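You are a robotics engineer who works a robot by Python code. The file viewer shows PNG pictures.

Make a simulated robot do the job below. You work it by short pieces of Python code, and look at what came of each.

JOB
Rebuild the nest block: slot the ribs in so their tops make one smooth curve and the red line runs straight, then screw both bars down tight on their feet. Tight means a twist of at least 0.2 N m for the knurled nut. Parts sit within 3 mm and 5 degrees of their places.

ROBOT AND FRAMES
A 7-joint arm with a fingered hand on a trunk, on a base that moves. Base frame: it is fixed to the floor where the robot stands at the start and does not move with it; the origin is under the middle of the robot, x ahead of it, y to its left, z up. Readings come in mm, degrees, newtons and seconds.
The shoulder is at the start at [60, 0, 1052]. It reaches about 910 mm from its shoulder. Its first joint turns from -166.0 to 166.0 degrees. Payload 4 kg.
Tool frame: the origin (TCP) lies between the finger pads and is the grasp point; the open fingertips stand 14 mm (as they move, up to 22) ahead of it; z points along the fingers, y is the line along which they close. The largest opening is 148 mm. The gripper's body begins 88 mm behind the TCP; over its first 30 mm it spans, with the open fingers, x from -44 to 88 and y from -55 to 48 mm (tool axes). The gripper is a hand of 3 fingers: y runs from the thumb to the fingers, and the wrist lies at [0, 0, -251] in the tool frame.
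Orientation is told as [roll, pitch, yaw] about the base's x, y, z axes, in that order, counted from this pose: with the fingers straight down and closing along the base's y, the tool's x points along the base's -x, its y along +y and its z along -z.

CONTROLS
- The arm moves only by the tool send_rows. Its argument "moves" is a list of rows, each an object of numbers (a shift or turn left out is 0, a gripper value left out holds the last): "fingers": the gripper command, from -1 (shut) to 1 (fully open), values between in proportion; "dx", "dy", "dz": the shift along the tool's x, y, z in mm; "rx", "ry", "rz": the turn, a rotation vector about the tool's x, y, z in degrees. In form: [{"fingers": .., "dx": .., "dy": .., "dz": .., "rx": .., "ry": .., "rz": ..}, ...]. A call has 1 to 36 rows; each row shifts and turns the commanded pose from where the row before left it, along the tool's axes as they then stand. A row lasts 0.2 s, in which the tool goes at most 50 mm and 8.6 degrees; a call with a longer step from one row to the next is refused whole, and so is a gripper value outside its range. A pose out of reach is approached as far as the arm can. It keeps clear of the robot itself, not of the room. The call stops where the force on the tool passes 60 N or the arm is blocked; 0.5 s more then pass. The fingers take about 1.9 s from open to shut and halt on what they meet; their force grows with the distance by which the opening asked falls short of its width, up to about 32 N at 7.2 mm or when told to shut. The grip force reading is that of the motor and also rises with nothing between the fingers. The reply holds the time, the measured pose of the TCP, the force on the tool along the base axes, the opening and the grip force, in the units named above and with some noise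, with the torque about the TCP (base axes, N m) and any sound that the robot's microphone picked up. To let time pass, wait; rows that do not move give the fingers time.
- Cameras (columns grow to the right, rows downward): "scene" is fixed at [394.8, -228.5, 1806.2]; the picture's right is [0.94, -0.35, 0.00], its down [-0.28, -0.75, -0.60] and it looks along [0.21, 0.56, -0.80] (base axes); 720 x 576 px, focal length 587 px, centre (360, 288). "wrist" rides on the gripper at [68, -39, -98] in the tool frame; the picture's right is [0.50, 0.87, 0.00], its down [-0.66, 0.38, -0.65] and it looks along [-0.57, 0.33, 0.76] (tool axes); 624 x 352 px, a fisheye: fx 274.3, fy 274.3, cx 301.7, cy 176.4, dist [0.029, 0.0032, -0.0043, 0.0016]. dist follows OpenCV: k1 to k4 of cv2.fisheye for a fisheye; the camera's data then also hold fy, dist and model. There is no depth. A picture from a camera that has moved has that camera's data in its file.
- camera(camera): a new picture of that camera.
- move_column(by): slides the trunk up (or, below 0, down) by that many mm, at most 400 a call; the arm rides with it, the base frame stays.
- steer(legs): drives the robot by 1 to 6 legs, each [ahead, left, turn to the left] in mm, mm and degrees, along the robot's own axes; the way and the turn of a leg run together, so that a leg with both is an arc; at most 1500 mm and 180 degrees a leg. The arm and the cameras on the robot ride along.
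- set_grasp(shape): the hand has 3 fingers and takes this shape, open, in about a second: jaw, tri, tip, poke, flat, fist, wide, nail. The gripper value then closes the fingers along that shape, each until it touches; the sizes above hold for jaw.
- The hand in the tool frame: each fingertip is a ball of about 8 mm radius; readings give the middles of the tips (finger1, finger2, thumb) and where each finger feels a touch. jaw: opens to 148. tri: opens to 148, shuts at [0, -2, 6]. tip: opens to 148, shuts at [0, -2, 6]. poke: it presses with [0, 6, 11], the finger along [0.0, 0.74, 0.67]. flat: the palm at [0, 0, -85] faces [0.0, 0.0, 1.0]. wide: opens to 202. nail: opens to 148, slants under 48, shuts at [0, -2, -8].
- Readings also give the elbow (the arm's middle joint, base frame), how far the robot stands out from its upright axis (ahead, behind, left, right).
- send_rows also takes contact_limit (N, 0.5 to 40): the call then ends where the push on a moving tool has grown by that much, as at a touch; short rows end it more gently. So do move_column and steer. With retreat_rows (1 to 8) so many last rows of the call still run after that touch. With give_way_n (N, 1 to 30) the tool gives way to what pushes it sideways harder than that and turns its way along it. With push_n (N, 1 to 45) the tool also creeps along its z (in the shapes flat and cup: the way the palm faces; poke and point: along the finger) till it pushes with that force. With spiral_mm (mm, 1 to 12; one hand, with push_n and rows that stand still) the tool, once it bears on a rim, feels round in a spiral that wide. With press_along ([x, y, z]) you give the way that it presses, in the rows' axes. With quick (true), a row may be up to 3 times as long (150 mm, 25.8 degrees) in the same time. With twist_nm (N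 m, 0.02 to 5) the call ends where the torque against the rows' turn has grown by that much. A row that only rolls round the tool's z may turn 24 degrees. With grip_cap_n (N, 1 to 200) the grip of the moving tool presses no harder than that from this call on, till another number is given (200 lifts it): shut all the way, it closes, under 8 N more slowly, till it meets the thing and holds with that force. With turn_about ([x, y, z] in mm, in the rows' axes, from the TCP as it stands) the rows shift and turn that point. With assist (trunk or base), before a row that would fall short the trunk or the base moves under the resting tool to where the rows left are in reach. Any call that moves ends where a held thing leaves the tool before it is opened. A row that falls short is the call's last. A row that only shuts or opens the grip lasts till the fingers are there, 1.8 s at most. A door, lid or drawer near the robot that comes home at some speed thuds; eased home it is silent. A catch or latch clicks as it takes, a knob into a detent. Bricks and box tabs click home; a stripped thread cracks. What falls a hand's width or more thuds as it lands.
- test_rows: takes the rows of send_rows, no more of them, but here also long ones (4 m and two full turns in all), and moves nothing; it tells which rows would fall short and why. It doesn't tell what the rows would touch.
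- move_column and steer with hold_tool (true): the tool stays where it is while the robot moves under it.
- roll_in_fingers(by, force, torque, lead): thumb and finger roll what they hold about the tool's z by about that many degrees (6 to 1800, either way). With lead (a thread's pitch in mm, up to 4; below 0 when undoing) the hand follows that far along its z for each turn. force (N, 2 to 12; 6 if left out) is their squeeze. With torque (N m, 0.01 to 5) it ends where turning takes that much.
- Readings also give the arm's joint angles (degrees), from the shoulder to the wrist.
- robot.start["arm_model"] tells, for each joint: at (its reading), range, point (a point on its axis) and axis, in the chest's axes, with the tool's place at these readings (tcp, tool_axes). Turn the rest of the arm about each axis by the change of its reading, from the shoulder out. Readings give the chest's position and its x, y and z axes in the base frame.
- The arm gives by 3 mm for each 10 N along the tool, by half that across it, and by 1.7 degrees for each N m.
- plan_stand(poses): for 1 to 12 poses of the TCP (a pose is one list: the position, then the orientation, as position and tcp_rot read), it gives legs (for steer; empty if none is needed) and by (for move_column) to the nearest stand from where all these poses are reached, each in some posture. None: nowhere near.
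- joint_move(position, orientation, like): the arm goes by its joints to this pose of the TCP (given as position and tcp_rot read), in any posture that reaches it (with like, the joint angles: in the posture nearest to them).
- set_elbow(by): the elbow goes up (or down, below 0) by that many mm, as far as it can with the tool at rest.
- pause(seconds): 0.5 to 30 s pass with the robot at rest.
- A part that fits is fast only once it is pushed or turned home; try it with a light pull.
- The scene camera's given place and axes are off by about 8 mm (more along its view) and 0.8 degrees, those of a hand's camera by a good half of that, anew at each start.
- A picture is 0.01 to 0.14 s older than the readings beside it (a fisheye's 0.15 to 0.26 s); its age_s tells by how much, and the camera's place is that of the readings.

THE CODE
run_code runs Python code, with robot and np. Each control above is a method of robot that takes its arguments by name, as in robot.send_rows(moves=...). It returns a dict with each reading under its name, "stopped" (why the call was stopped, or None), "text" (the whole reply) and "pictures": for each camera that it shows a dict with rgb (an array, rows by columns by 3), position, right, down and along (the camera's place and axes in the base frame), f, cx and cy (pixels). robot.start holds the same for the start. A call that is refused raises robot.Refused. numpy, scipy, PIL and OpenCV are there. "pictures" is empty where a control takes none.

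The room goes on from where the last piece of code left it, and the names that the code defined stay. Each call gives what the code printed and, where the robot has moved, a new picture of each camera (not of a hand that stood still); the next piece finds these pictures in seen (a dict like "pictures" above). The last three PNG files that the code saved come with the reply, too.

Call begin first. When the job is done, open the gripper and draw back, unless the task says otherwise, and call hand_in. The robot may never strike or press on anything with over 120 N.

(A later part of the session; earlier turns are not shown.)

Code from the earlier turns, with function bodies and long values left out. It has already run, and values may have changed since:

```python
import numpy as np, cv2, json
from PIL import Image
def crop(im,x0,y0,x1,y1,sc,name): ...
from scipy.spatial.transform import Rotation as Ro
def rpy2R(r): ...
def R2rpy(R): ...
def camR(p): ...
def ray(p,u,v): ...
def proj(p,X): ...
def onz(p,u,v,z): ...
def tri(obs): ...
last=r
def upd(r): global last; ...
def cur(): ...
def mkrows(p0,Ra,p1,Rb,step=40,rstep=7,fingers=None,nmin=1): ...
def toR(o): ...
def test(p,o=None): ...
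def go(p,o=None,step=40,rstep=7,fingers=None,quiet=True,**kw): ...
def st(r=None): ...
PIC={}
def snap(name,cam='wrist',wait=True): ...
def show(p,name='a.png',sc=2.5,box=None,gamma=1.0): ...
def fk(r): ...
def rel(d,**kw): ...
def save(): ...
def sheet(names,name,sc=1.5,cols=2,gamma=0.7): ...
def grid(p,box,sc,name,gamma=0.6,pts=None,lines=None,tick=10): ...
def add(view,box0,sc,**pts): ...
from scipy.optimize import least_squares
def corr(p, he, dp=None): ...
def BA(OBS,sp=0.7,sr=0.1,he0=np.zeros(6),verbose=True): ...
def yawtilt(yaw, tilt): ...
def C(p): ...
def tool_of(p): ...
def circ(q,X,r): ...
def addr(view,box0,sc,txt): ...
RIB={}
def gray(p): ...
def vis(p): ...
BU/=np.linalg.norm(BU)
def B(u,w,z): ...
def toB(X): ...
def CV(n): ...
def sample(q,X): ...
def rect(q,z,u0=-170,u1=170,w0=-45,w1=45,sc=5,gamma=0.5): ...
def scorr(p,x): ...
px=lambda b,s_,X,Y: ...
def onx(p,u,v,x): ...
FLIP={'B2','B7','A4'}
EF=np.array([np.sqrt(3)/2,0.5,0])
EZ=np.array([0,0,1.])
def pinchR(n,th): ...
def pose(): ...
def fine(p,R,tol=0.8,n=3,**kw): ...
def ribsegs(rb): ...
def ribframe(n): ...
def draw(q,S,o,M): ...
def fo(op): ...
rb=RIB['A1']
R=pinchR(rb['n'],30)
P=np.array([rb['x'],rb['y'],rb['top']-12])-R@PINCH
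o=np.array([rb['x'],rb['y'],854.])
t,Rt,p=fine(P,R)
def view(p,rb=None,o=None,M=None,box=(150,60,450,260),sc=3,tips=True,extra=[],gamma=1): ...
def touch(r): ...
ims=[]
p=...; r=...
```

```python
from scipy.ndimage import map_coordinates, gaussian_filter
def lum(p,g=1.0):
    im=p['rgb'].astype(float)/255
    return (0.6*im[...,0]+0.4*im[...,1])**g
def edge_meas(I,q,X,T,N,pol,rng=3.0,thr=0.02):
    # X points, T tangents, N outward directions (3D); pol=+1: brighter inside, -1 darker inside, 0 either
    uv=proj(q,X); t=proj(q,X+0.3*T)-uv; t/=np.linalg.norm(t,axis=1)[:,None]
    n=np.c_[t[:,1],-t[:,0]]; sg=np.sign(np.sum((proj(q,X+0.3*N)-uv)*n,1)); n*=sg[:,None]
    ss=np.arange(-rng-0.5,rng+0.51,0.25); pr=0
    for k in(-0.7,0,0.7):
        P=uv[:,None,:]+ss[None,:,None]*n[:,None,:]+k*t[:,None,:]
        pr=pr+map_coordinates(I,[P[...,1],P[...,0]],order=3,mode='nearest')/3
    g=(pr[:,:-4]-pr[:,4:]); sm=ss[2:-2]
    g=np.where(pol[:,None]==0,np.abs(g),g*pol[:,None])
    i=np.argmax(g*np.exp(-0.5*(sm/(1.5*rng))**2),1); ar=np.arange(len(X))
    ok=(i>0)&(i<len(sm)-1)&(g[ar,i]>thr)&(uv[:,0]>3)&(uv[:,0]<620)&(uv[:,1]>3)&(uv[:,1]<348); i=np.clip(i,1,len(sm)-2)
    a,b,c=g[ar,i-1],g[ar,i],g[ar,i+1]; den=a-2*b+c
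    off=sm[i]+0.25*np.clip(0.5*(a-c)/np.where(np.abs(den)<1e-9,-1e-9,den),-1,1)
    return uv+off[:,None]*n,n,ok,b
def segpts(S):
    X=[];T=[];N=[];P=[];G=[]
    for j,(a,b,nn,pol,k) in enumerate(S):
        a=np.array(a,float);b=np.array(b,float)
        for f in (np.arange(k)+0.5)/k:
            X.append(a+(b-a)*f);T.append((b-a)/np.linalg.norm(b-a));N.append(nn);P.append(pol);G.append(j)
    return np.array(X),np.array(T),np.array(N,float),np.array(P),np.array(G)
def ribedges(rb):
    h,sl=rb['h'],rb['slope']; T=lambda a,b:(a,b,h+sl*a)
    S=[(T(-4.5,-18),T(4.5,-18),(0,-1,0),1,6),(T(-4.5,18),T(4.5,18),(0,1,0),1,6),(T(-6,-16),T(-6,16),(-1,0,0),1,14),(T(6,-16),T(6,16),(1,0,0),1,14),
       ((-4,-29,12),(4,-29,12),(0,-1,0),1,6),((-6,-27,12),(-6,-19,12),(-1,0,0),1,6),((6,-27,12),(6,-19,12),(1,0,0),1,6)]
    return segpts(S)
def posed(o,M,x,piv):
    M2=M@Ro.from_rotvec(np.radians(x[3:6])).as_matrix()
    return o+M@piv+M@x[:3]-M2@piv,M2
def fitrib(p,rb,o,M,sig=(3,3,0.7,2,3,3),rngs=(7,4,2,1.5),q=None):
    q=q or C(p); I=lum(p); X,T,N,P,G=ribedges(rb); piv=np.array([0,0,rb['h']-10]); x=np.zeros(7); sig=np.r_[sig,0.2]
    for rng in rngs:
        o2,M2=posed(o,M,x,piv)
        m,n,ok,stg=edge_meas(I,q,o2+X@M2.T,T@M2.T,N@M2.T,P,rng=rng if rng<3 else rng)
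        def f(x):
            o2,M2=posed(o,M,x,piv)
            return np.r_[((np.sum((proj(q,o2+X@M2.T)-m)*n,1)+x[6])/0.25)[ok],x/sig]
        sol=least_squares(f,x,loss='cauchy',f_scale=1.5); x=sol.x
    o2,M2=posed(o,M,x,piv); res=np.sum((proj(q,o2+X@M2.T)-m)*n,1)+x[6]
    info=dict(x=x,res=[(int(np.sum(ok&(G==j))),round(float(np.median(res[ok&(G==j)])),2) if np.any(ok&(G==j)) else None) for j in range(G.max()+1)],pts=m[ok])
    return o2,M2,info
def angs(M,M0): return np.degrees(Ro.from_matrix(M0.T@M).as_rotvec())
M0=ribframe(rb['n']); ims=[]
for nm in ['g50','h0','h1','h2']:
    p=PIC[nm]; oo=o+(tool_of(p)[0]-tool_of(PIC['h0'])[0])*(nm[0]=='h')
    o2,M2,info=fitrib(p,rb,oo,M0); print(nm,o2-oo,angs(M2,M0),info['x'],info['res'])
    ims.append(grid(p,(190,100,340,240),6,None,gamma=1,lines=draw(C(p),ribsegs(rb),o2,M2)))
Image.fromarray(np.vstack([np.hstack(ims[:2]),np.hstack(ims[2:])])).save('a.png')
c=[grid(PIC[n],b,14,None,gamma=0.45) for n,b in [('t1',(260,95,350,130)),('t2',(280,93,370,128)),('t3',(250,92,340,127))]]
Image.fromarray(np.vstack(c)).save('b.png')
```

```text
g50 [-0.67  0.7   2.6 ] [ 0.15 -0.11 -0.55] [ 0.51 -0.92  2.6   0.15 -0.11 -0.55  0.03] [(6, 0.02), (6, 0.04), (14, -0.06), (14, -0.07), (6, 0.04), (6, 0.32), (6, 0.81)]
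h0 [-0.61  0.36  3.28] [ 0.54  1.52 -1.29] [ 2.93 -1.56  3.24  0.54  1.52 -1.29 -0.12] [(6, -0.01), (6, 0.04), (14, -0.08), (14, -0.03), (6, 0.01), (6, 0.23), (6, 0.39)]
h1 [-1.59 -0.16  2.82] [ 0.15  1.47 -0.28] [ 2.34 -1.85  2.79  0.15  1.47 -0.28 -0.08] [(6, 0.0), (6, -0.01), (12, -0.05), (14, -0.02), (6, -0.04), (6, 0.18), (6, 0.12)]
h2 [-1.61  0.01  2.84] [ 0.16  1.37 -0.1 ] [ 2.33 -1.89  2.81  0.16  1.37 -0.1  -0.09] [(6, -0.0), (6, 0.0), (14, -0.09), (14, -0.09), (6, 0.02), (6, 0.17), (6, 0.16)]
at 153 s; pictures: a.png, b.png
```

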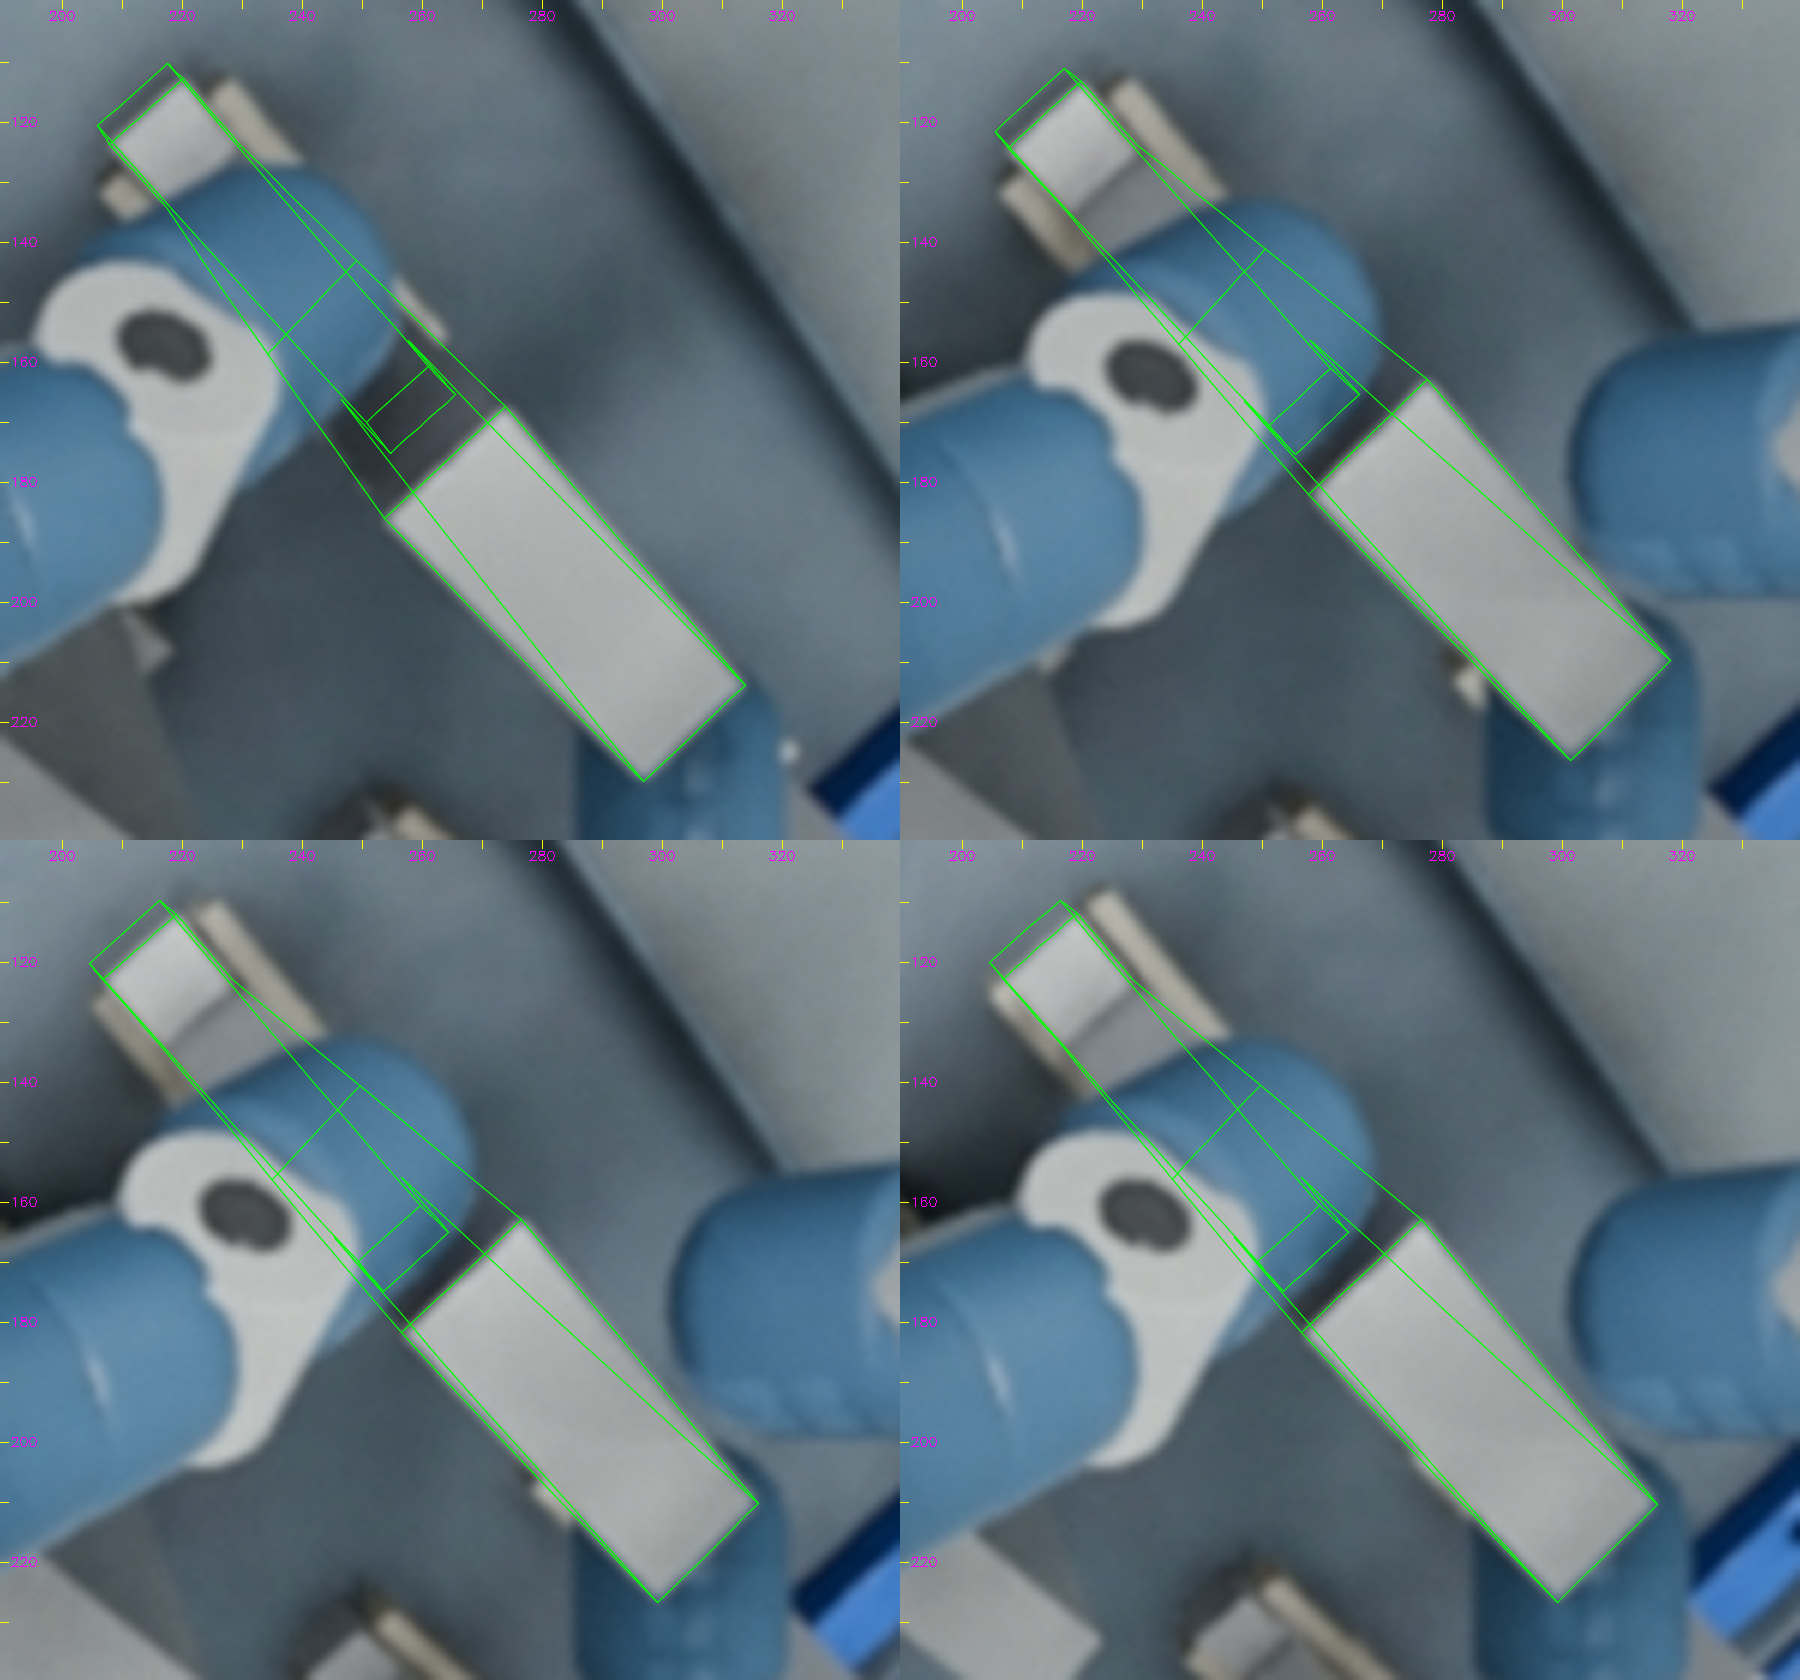

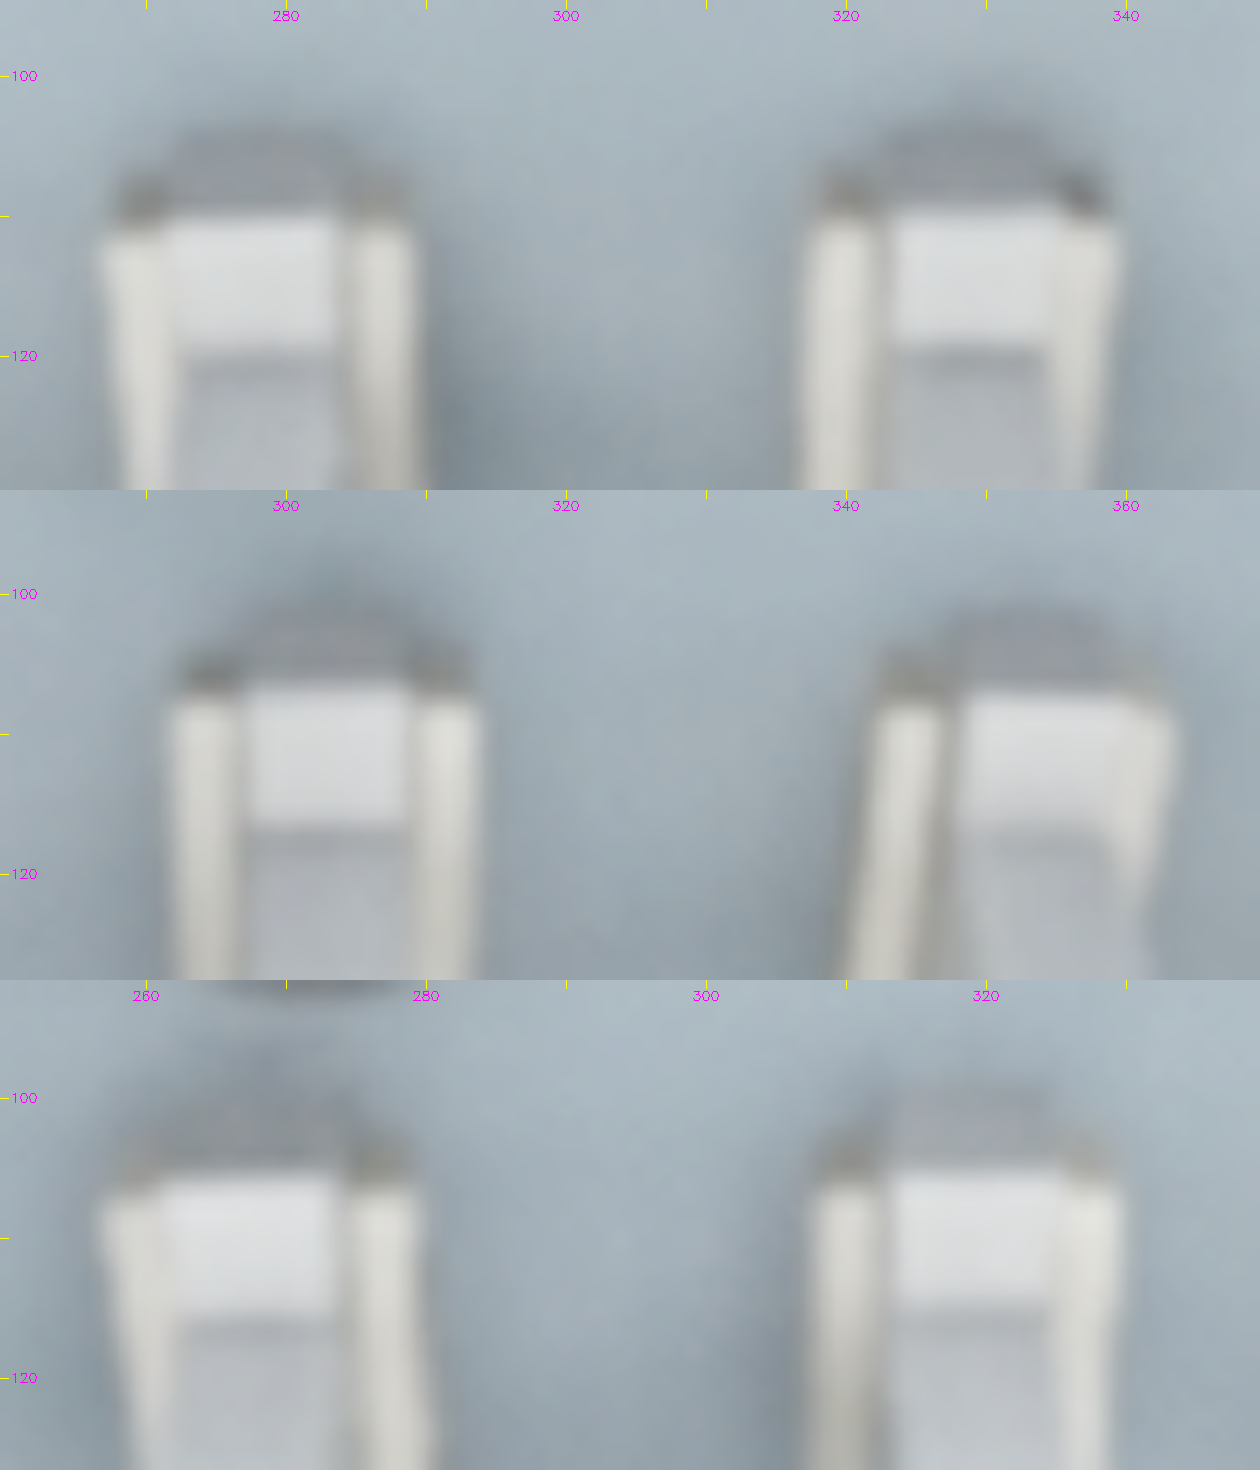

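```python
def robust(r,c=1.5): return np.sign(r)*c*np.sqrt(np.log1p((r/c)**2))
def fitrib(p,rb,o,M,sig=(3,3,0.7,2,3,3),rngs=(7,4,2,1.5),q=None):
    q=q or C(p); I=lum(p,GAM); X,T,N,P,G=ribedges(rb); piv=np.array([0,0,rb['h']-10]); x=np.zeros(9); sig=np.r_[sig,0.5,0.5,0.5]
    def pts(x):
        o2,M2=posed(o,M,x,piv); Xb=X+N*(x[7]*(G<2)+x[8]*(G==4)*0)[:,None]
        return o2+Xb@M2.T,o2,M2
    for rng in rngs:
        Xw,o2,M2=pts(x)
        m,n,ok,stg=edge_meas(I,q,Xw,T@M2.T,N@M2.T,P,rng=rng)
        f=lambda x:np.r_[robust((np.sum((proj(q,pts(x)[0])-m)*n,1)+x[6])/0.25)[ok]*0.6,x/sig]
        x=least_squares(f,x).x
    Xw,o2,M2=pts(x); res=np.sum((proj(q,Xw)-m)*n,1)+x[6]
    info=dict(x=x,res=[(int(np.sum(ok&(G==j))),round(float(np.median(res[ok&(G==j)])),2) if np.any(ok&(G==j)) else None) for j in range(G.max()+1)],pts=m[ok])
    return o2,M2,info
for GAM in (1,2.2):
  for nm in ['g50','h0','h2']:
    p=PIC[nm]; oo=o+(tool_of(p)[0]-tool_of(PIC['h0'])[0])*(nm[0]=='h')
    o2,M2,info=fitrib(p,rb,oo,M0); print(GAM,nm,o2-oo,angs(M2,M0),info['x'],info['res'])
print(tool_of(PIC['g50'])[0],tool_of(PIC['h0'])[0],PIC['g50']['tcp'],PIC['h0']['tcp'])
```

```text
1 g50 [-0.14  0.83  0.55] [-0.38 -0.19 -0.59] [ 0.51  0.5   0.55 -0.38 -0.19 -0.59  0.28  0.3   0.  ] [(6, -0.01), (6, -0.02), (14, -0.06), (14, -0.06), (6, 0.02), (6, 0.37), (6, 1.13)]
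1 h0 [0.04 0.33 0.59] [-0.17  1.55 -1.29] [ 2.97  0.3   0.55 -0.17  1.55 -1.29  0.17  0.44  0.  ] [(6, -0.03), (6, -0.01), (14, -0.1), (14, -0.03), (6, 0.0), (6, 0.44), (6, 0.61)]
1 h2 [-1.09 -0.    0.68] [-0.41  1.39 -0.09] [ 2.35 -0.39  0.65 -0.41  1.39 -0.09  0.15  0.34  0.  ] [(6, -0.02), (6, -0.05), (14, -0.13), (14, -0.1), (6, 0.02), (6, 0.33), (6, 0.33)]
2.2 g50 [-0.15  0.76  0.53] [-0.39 -0.14 -0.6 ] [ 0.52  0.51  0.52 -0.39 -0.14 -0.6  -0.05  0.28  0.  ] [(6, -0.01), (6, -0.01), (14, -0.05), (14, -0.1), (6, 0.01), (6, 0.25), (6, 0.76)]
2.2 h0 [0.08 0.32 0.52] [-0.2   1.58 -1.36] [ 3.01  0.38  0.48 -0.2   1.58 -1.36 -0.13  0.41  0.  ] [(6, -0.05), (6, -0.02), (14, -0.07), (14, -0.08), (6, 0.0), (6, 0.23), (6, 0.4)]
2.2 h2 [-1.1   0.02  0.49] [-0.51  1.4  -0.25] [ 2.4  -0.24  0.46 -0.51  1.4  -0.25 -0.13  0.32  0.  ] [(6, -0.03), (6, -0.04), (14, -0.07), (14, -0.08), (6, 0.01), (6, 0.19), (6, 0.19)]
[676.49 370.21 963.3 ] [676.48 370.21 963.19] [677.  369.3 962.4] [677.  369.3 962.4]
at 153 s; pictures: none, as the robot has not moved
```

```python
GAM=2.2
HELD={}
def held_fit(p,rb,sig=(1.5,1.5,0.3,1,2,2),rngs=(4,2,1.5)):
    t,Rt=tool_of(p); o=t+Rt@HELD['o']; M=Rt@HELD['M']
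    # keep the height in the hand as found at the pick
    o2,M2,info=fitrib(p,rb,o,M,sig=sig,rngs=rngs)
    oo=Rt.T@(o2-t); d=oo-HELD['o']; up=HELD['M'][:,2]
    HELD['o']=oo-up*((oo-HELD['o0'])@up); HELD['M']=Rt.T@M2
    return o2,M2,info
def move_obj(p,o,M,o_t,M_t,step=10,rstep=3,**kw):
    t,Rt=tool_of(p); dR=M_t@M.T
    t2=o_t+dR@(t-o)
    r=upd(robot.send_rows(moves=mkrows(t,Rt,t2,dR@Rt,step=step,rstep=rstep),**kw))
    return r
p=snap('_'); t,Rt=tool_of(p)
o2,M2,info=fitrib(p,rb,o+t-tool_of(PIC['h0'])[0],M0)
HELD.update(o=Rt.T@(o2-t),M=Rt.T@M2); HELD['o0']=HELD['o'].copy()
for zt in [13,12,0]:
    if zt==0: r=move_obj(p,o2,M2,o+[0,0,-1],M0,step=2,contact_limit=2.5)
    else: r=move_obj(p,o2,M2,o+[0,0,zt],M0)
    p=snap('_'); o2,M2,info=held_fit(p,rb); print(r['stopped'],o2-o,angs(M2,M0),touch(last))
Image.fromarray(view(p,rb,o2,M2,box=(190,100,340,240),sc=6,tips=False)).save('a.png')
```

```text
None [-0.63  0.79 14.37] [-0.1   0.37 -0.32] ['mean force: [-0.5, -0.18, -1.06]', 'touch: [-, [-19.7, 8.4, 6.6], [-3.0, -23.3, 6.1]]']
None [-0.01  0.32 10.56] [ 0.11 -0.16  0.2 ] ['mean force: [-0.25, -0.08, -1.5]', 'touch: [-, [-20.4, 8.9, 6.3], [-2.2, -23.6, 5.9]]']
None [ 0.65  0.24 -0.88] [-0.09 -0.27  0.26] ['mean force: [-0.1, -0.13, -1.18]', 'touch: [-, [-20.0, 9.9, 5.4], [-2.8, -22.9, 6.1]]']
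at 158 s; pictures: scene, wrist, a.png
```

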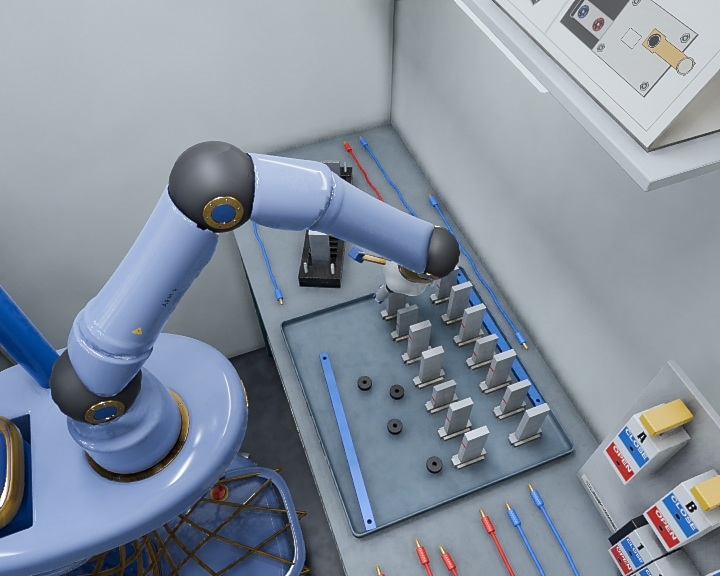

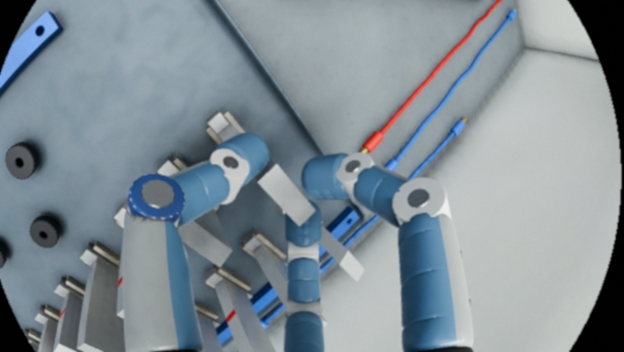

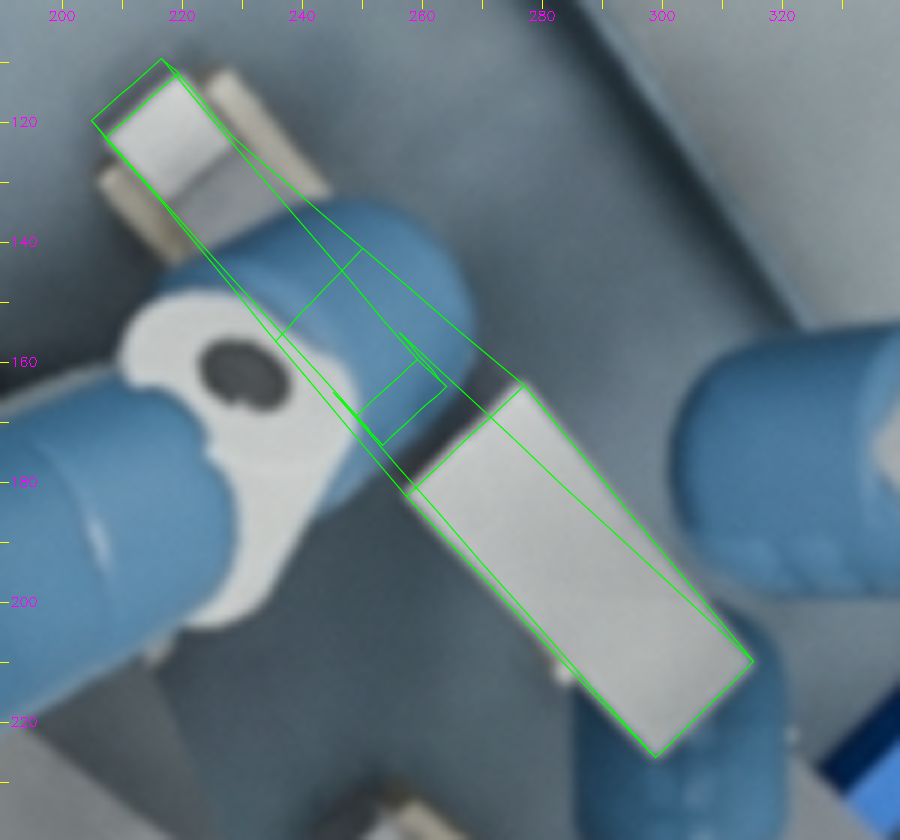

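```python
import re
def mf(sec=0.6):
    r=upd(robot.pause(seconds=sec)); m=re.search(r'mean force: \[(.*?)\]',r['text'])
    return np.array([float(x) for x in m.group(1).split(',')])
for k in range(4):
    r=rel([0,0,-1.2],contact_limit=2.5); F=mf(); p=snap('_',wait=False); o2,M2,info=held_fit(p,rb); print(r['stopped'],o2-o,angs(M2,M0),F)
    if F[2]>0: break
if F[2]>-0.3:
    r=upd(robot.send_rows(moves=[{'fingers':fo(58)}])); p=snap('rel'); st()
    o3,M3,info=fitrib(p,rb,o,M0); print(o3-o,angs(M3,M0))
    Image.fromarray(view(p,rb,o,M0,box=(190,100,340,240),sc=6,tips=False)).save('a.png')
```

```text
None [ 0.99 -0.68 -1.35] [-0.28 -0.63  0.16] [ 0.22 -0.02 -0.01]
stopped in row 1: the force on the tool changed by as much as was asked; the commanded pose now lies on the row's line, as far along as the tool got [ 1.01 -0.63 -1.65] [-0.42 -0.56  0.1 ] [-0.34  0.    1.64]
{'t': 162.6, 'position': [678.5, 366.2, 962.4], 'tcp_rot': [17.9, 26.4, -56.2], 'force': [0.5, 0.2, -0.5], 'torque': [-0.02, 0.03, -0.01], 'opening': 56.6, 'gripper_force': 0.0, 'fingertips': [[30.2, 17.4, 5.7], [-32.2, 18.2, 5.6], [0.6, -37.4, 6.0]], 'joint angles': [-6.2, 34.6, -8.9, 98.8, 45.6, 56.5, -60.6]}
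[ 0.18 -0.76  0.16] [ 0.43 -0.08 -0.11]
at 163 s; pictures: scene, wrist, a.png
```

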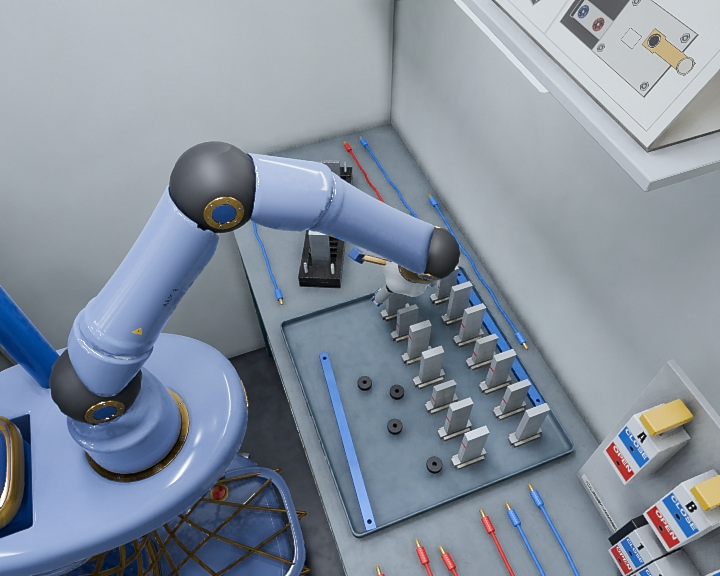

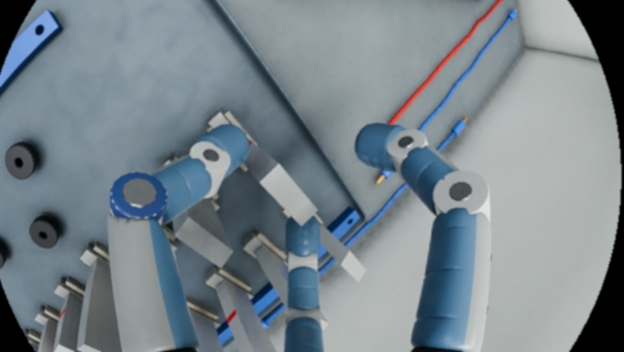

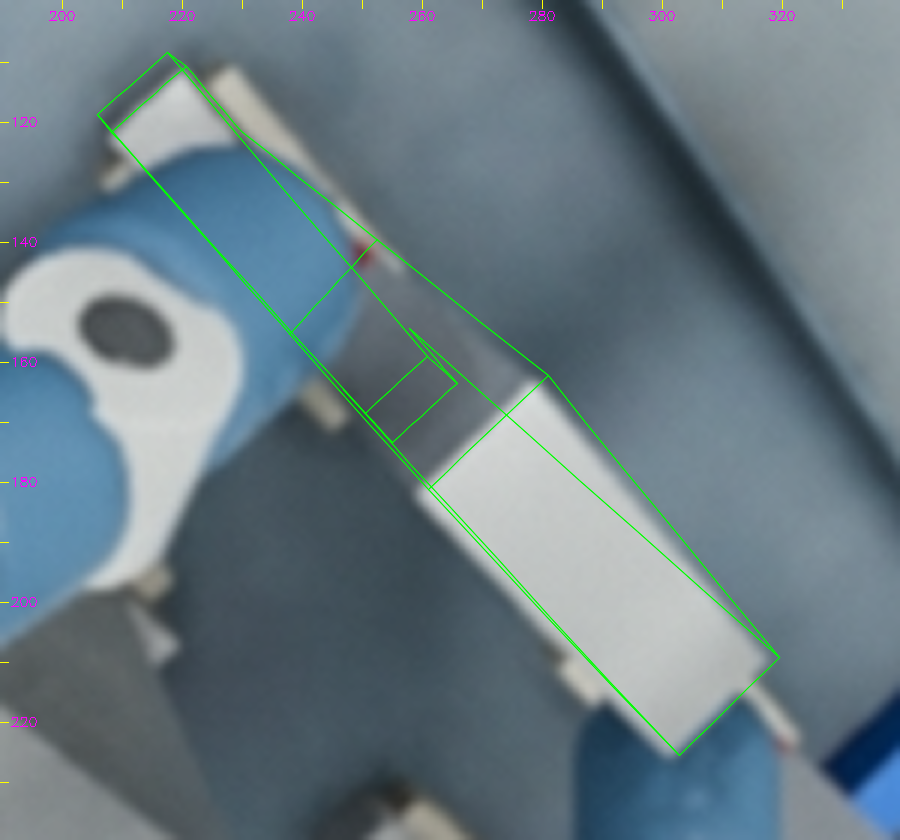

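```python
PINCH=-14.3*EF+6*EZ
def hv(hd): return np.array([np.cos(np.radians(hd)),np.sin(np.radians(hd)),0])
def runrows(rows,**kw):
    for i in range(0,len(rows),36):
        r=upd(robot.send_rows(moves=rows[i:i+36],**kw))
        if r['stopped']: print('STOPPED:',r['stopped']); break
    return r
def pathrows(way,step=30,rstep=6,fingers=None):
    # way: list of (pinch point, heading, tilt)
    p0,Ra=cur(); rows=[]; prev=None
    for (pp,hd,th) in way:
        pp=np.array(pp,float)
        k=1 if prev is None else max(1,int(np.ceil(abs(hd-prev[1])/30)))
        for j in range(1,k+1):
            f=j/k
            a,b,c=(pp,hd,th) if prev is None else (prev[0]+(pp-prev[0])*f,prev[1]+(hd-prev[1])*f,prev[2]+(th-prev[2])*f)
            Rb=pinchR(hv(b),c); p1=a-Rb@PINCH
            rows+=mkrows(p0,Ra,p1,Rb,step,rstep,fingers); p0,Ra=p1,Rb
        prev=(pp,hd,th)
    return rows
def pinchpt(): t,R=cur(); return t+R@PINCH
go(cur()[0]+[0,0,60],step=15)
rb=RIB['B2']
way=[([677,330,1040],90,30),([680,307,1040],-90,30),([782.6,307,1020],-90,30)]
print(robot.test_rows(moves=pathrows(way,60,15))['text'])
r=runrows(pathrows(way)); print(r['text'])
```

```text
every row is in reach
fingertips at the last pose, as now bent (base frame): [[783.0, 266.0, 1045.0], [751.0, 313.0, 1018.0], [814.0, 313.0, 1018.0]]
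t: 171.5
position: [781.3, 301.0, 1032.0]
tcp_rot: [16.4, 25.5, 123.8]
force: [1.0, -0.1, -0.5]
torque: [0.04, -0.01, -0.01]
opening: 56.6
gripper_force: 0.0
shape: tri
fingertips: [[30.2, 17.4, 5.7], [-32.2, 18.2, 5.6], [0.6, -37.4, 6.0]]
joint angles: [-38.8, 65.0, -61.5, 47.7, 22.8, 87.3, 148.8]
elbow: [460.3, 411.1, 1234.9]
joints allow a turn about the tool's z of: [30.0, -340.0]
trunk travel left (down, up): [-548.0, 42.0]
robot x, y, heading: [129.9, 243.0, -0.6]
stands out: [745.0, 315.0, 334.0, 299.0]
chest position: [131.8, 244.2, 1112.0]
chest axes: [[1.0, -0.0098, 0.0], [0.0098, 1.0, -0.0002], [0.0, 0.0002, 1.0]]
at 171 s; pictures: scene, wrist
```

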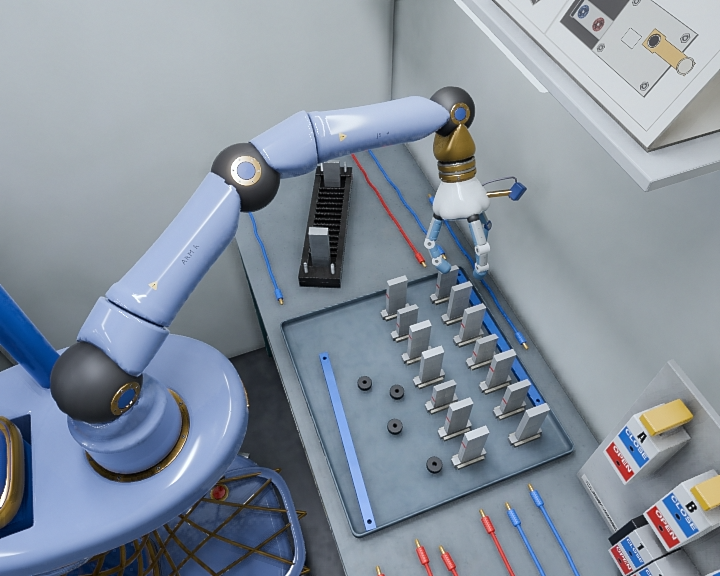

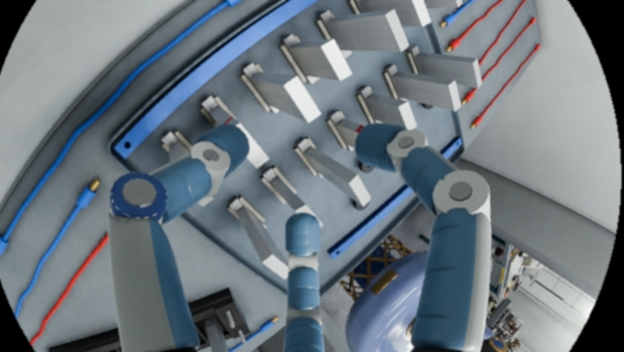

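```python
def ribhome(rb): return np.array([rb['x'],rb['y'],854.]),ribframe(rb['n'])
p=snap('w1'); q=C(p)
L=[]
for n in ['B2','A4','B7']: 
    S=ribsegs(RIB[n]); L+=draw(q,S[:3]+S[5:6],*ribhome(RIB[n])); oo,MM=ribhome(RIB[n]); 
    L+=draw(q,[(np.array([a,-18,RIB[n]['red']-a*0.225]),np.array([a*1.8,-18,RIB[n]['red']-a*0.4])) for a in(-6,6)],oo,MM)
grid(p,(180,60,420,220),7,'b.png',gamma=1,lines=L)
def pick(name,th=30,d=10,cap=12):
    rb=RIB[name]; o,M0=ribhome(rb); R=pinchR(rb['n'],th)
    P=np.array([rb['x'],rb['y'],rb['top']-d])-R@PINCH
    t,Rt,p=fine(P+[0,0,28],R,tol=1.2,n=2)
    r=upd(robot.send_rows(moves=mkrows(t,Rt,P,R,step=7),contact_limit=4))
    if r['stopped']: print('STOPPED on the way down',r['stopped']); return False
    t,Rt,p=fine(P,R,tol=0.9,n=2,contact_limit=4); print('at grip',t-P)
    for op in [48,42,36,29]: r=upd(robot.send_rows(moves=[{'fingers':fo(op)}],grip_cap_n=cap))
    p=snap('_'); print(last['opening'],last['gripper_force'],last['fingertips'],touch(last)[1:])
    t0,_=tool_of(p)
    if last['gripper_force']<8: print('weak grip'); return False
    r=go(cur()[0]+[0,0,22],step=4); F=mf(); p=snap('pk'+name,wait=False); t,Rt=tool_of(p)
    o2,M2,info=fitrib(p,rb,o+t-t0+[0,0,1.4],M0)
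    HELD.update(o=Rt.T@(o2-t),M=Rt.T@M2,name=name); HELD['o0']=HELD['o'].copy()
    print('held',o2-o,angs(M2,M0),'F',F,info['x'],info['res'])
    Image.fromarray(view(p,rb,o2,M2,box=(190,100,340,240),sc=5,tips=False)).save('a.png')
    return F[2]<-0.4
print(pick('B2'))
```

```text
at grip [ 0.03 -0.55  0.69]
34.9 12.0 [[8.2, 4.1, -1.2], [-21.8, 15.0, 5.1], [-0.6, -26.4, 5.6]] ['touch: [-, [-18.8, 10.5, 4.9], [-1.2, -20.5, 5.8]]']
held [-1.7   4.7  25.22] [ 0.55  3.09 -1.04] F [-0.04 -0.09 -1.16] [ 2.42  0.75 -0.05  0.55  3.09 -1.04 -0.3   0.04  0.  ] [(6, -0.02), (6, 0.01), (13, -0.01), (14, 0.01), (5, 0.0), (6, -0.01), (0, None)]
True
at 183 s; pictures: scene, wrist, b.png, a.png
```

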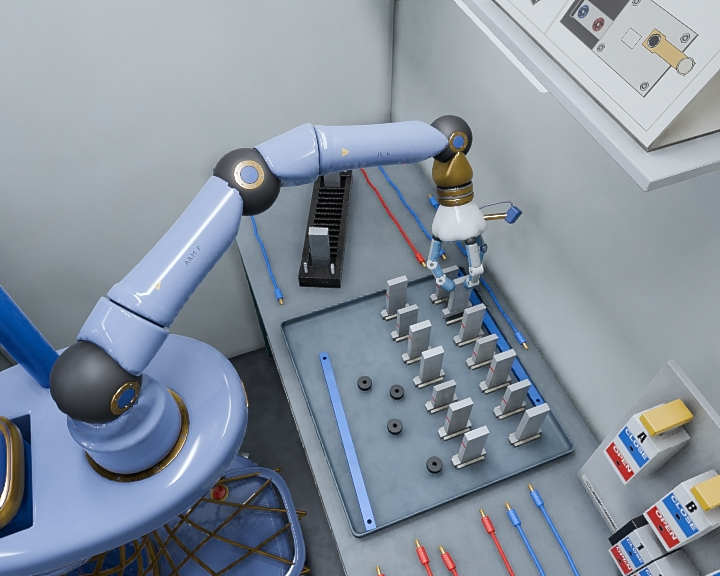

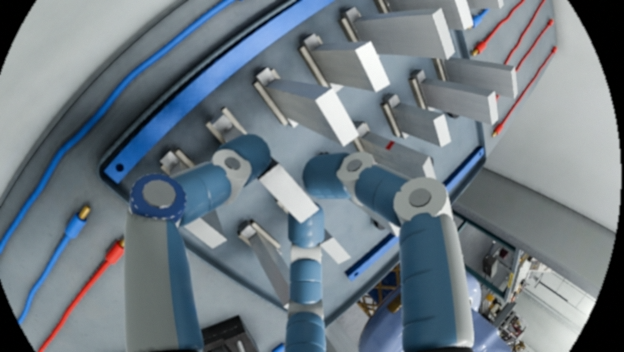

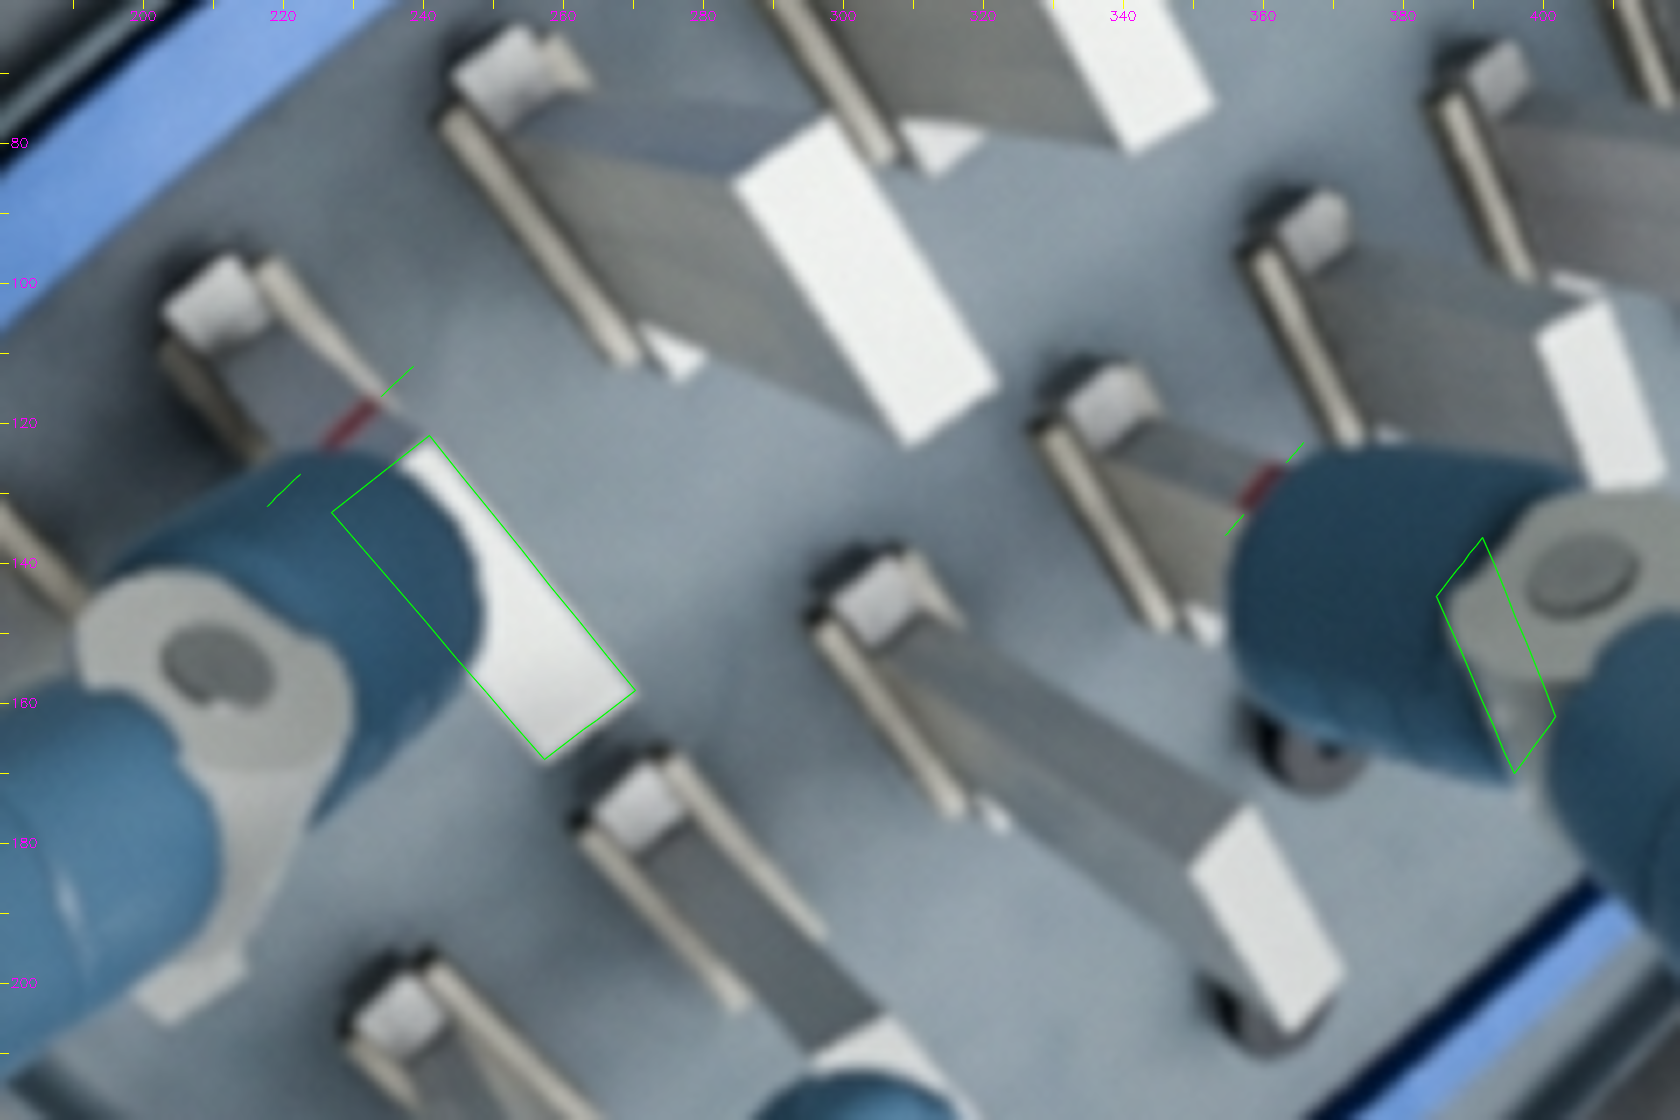

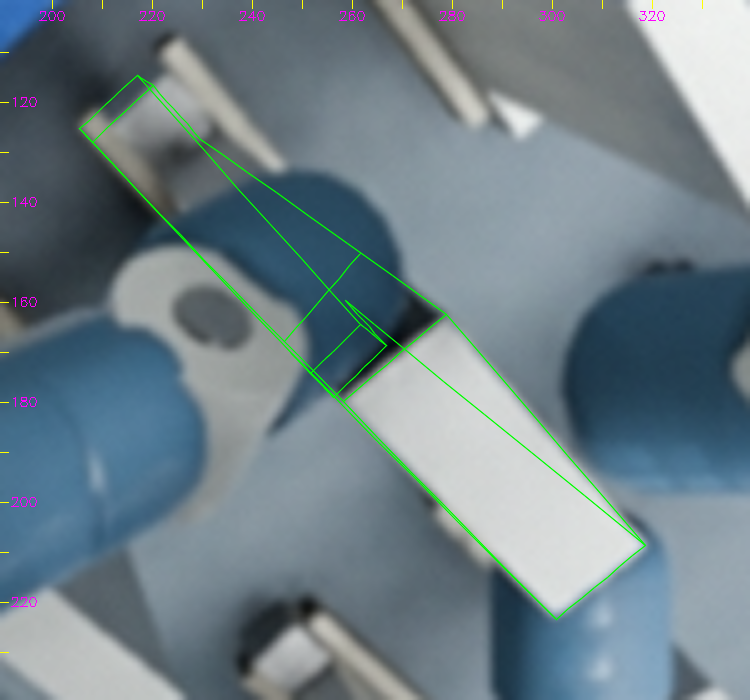

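```python
HD=np.degrees(np.arctan2(BU[1],BU[0])); MB=ribframe(BU)
def slot_u(k): return -104+16*(k-1)
def carry(name,th=30,d=10,du=12,zb=915,th2=None):
    rb=RIB[name]; hd0=-90 if name in FLIP else 90; L=rb['h']-d; th2=th if th2 is None else th2
    pp=pinchpt(); zc=992+L
    tgt=B(slot_u(rb['slot'])+du,0,zc)
    way=[([pp[0],pp[1],zc],hd0,th)]
    if name in FLIP: way+=[([680,pp[1],zc],hd0,th),([620,380,zc],HD,th2)]
    way+=[(tgt,HD,th2)]
    tt=robot.test_rows(moves=pathrows(way,70,20))['text']
    if 'every row is in reach' not in tt: print(tt); return False
    r=runrows(pathrows(way,22,4.5))
    return not r['stopped']
print(carry('B2',du=25)); st()
p=snap('c1'); t,Rt=tool_of(p)
o2,M2,info=fitrib(p,rb,t+Rt@HELD['o'],Rt@HELD['M'],sig=(2,2,0.3,2,4,3)); print(toB(o2),angs(M2,MB),info['x'],info['res'])
Image.fromarray(view(p,rb,o2,M2,box=(130,20,400,260),sc=5,tips=False,gamma=0.7)).save('a.png')
```

```text
True
{'t': 195.0, 'position': [600.6, 562.3, 1092.7], 'tcp_rot': [16.3, 25.1, -80.8], 'force': [0.6, -0.2, -0.5], 'torque': [0.02, 0.0, 0.0], 'opening': 35.2, 'gripper_force': 12.3, 'fingertips': [[8.2, 4.1, -1.2], [-22.8, 13.8, 5.6], [-0.6, -26.4, 5.6]], 'joint angles': [-66.6, 16.3, -42.3, 105.7, 42.2, 45.0, -4.4]}
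[-78.99   0.37 989.82] [ 0.16  1.02 -0.93] [-0.35 -0.76 -0.08 -0.65 -2.24  0.53 -0.34 -0.06  0.  ] [(6, 0.03), (6, -0.02), (9, 0.36), (14, 0.08), (6, -0.01), (6, -0.15), (6, -0.12)]
at 195 s; pictures: scene, wrist, a.png
```

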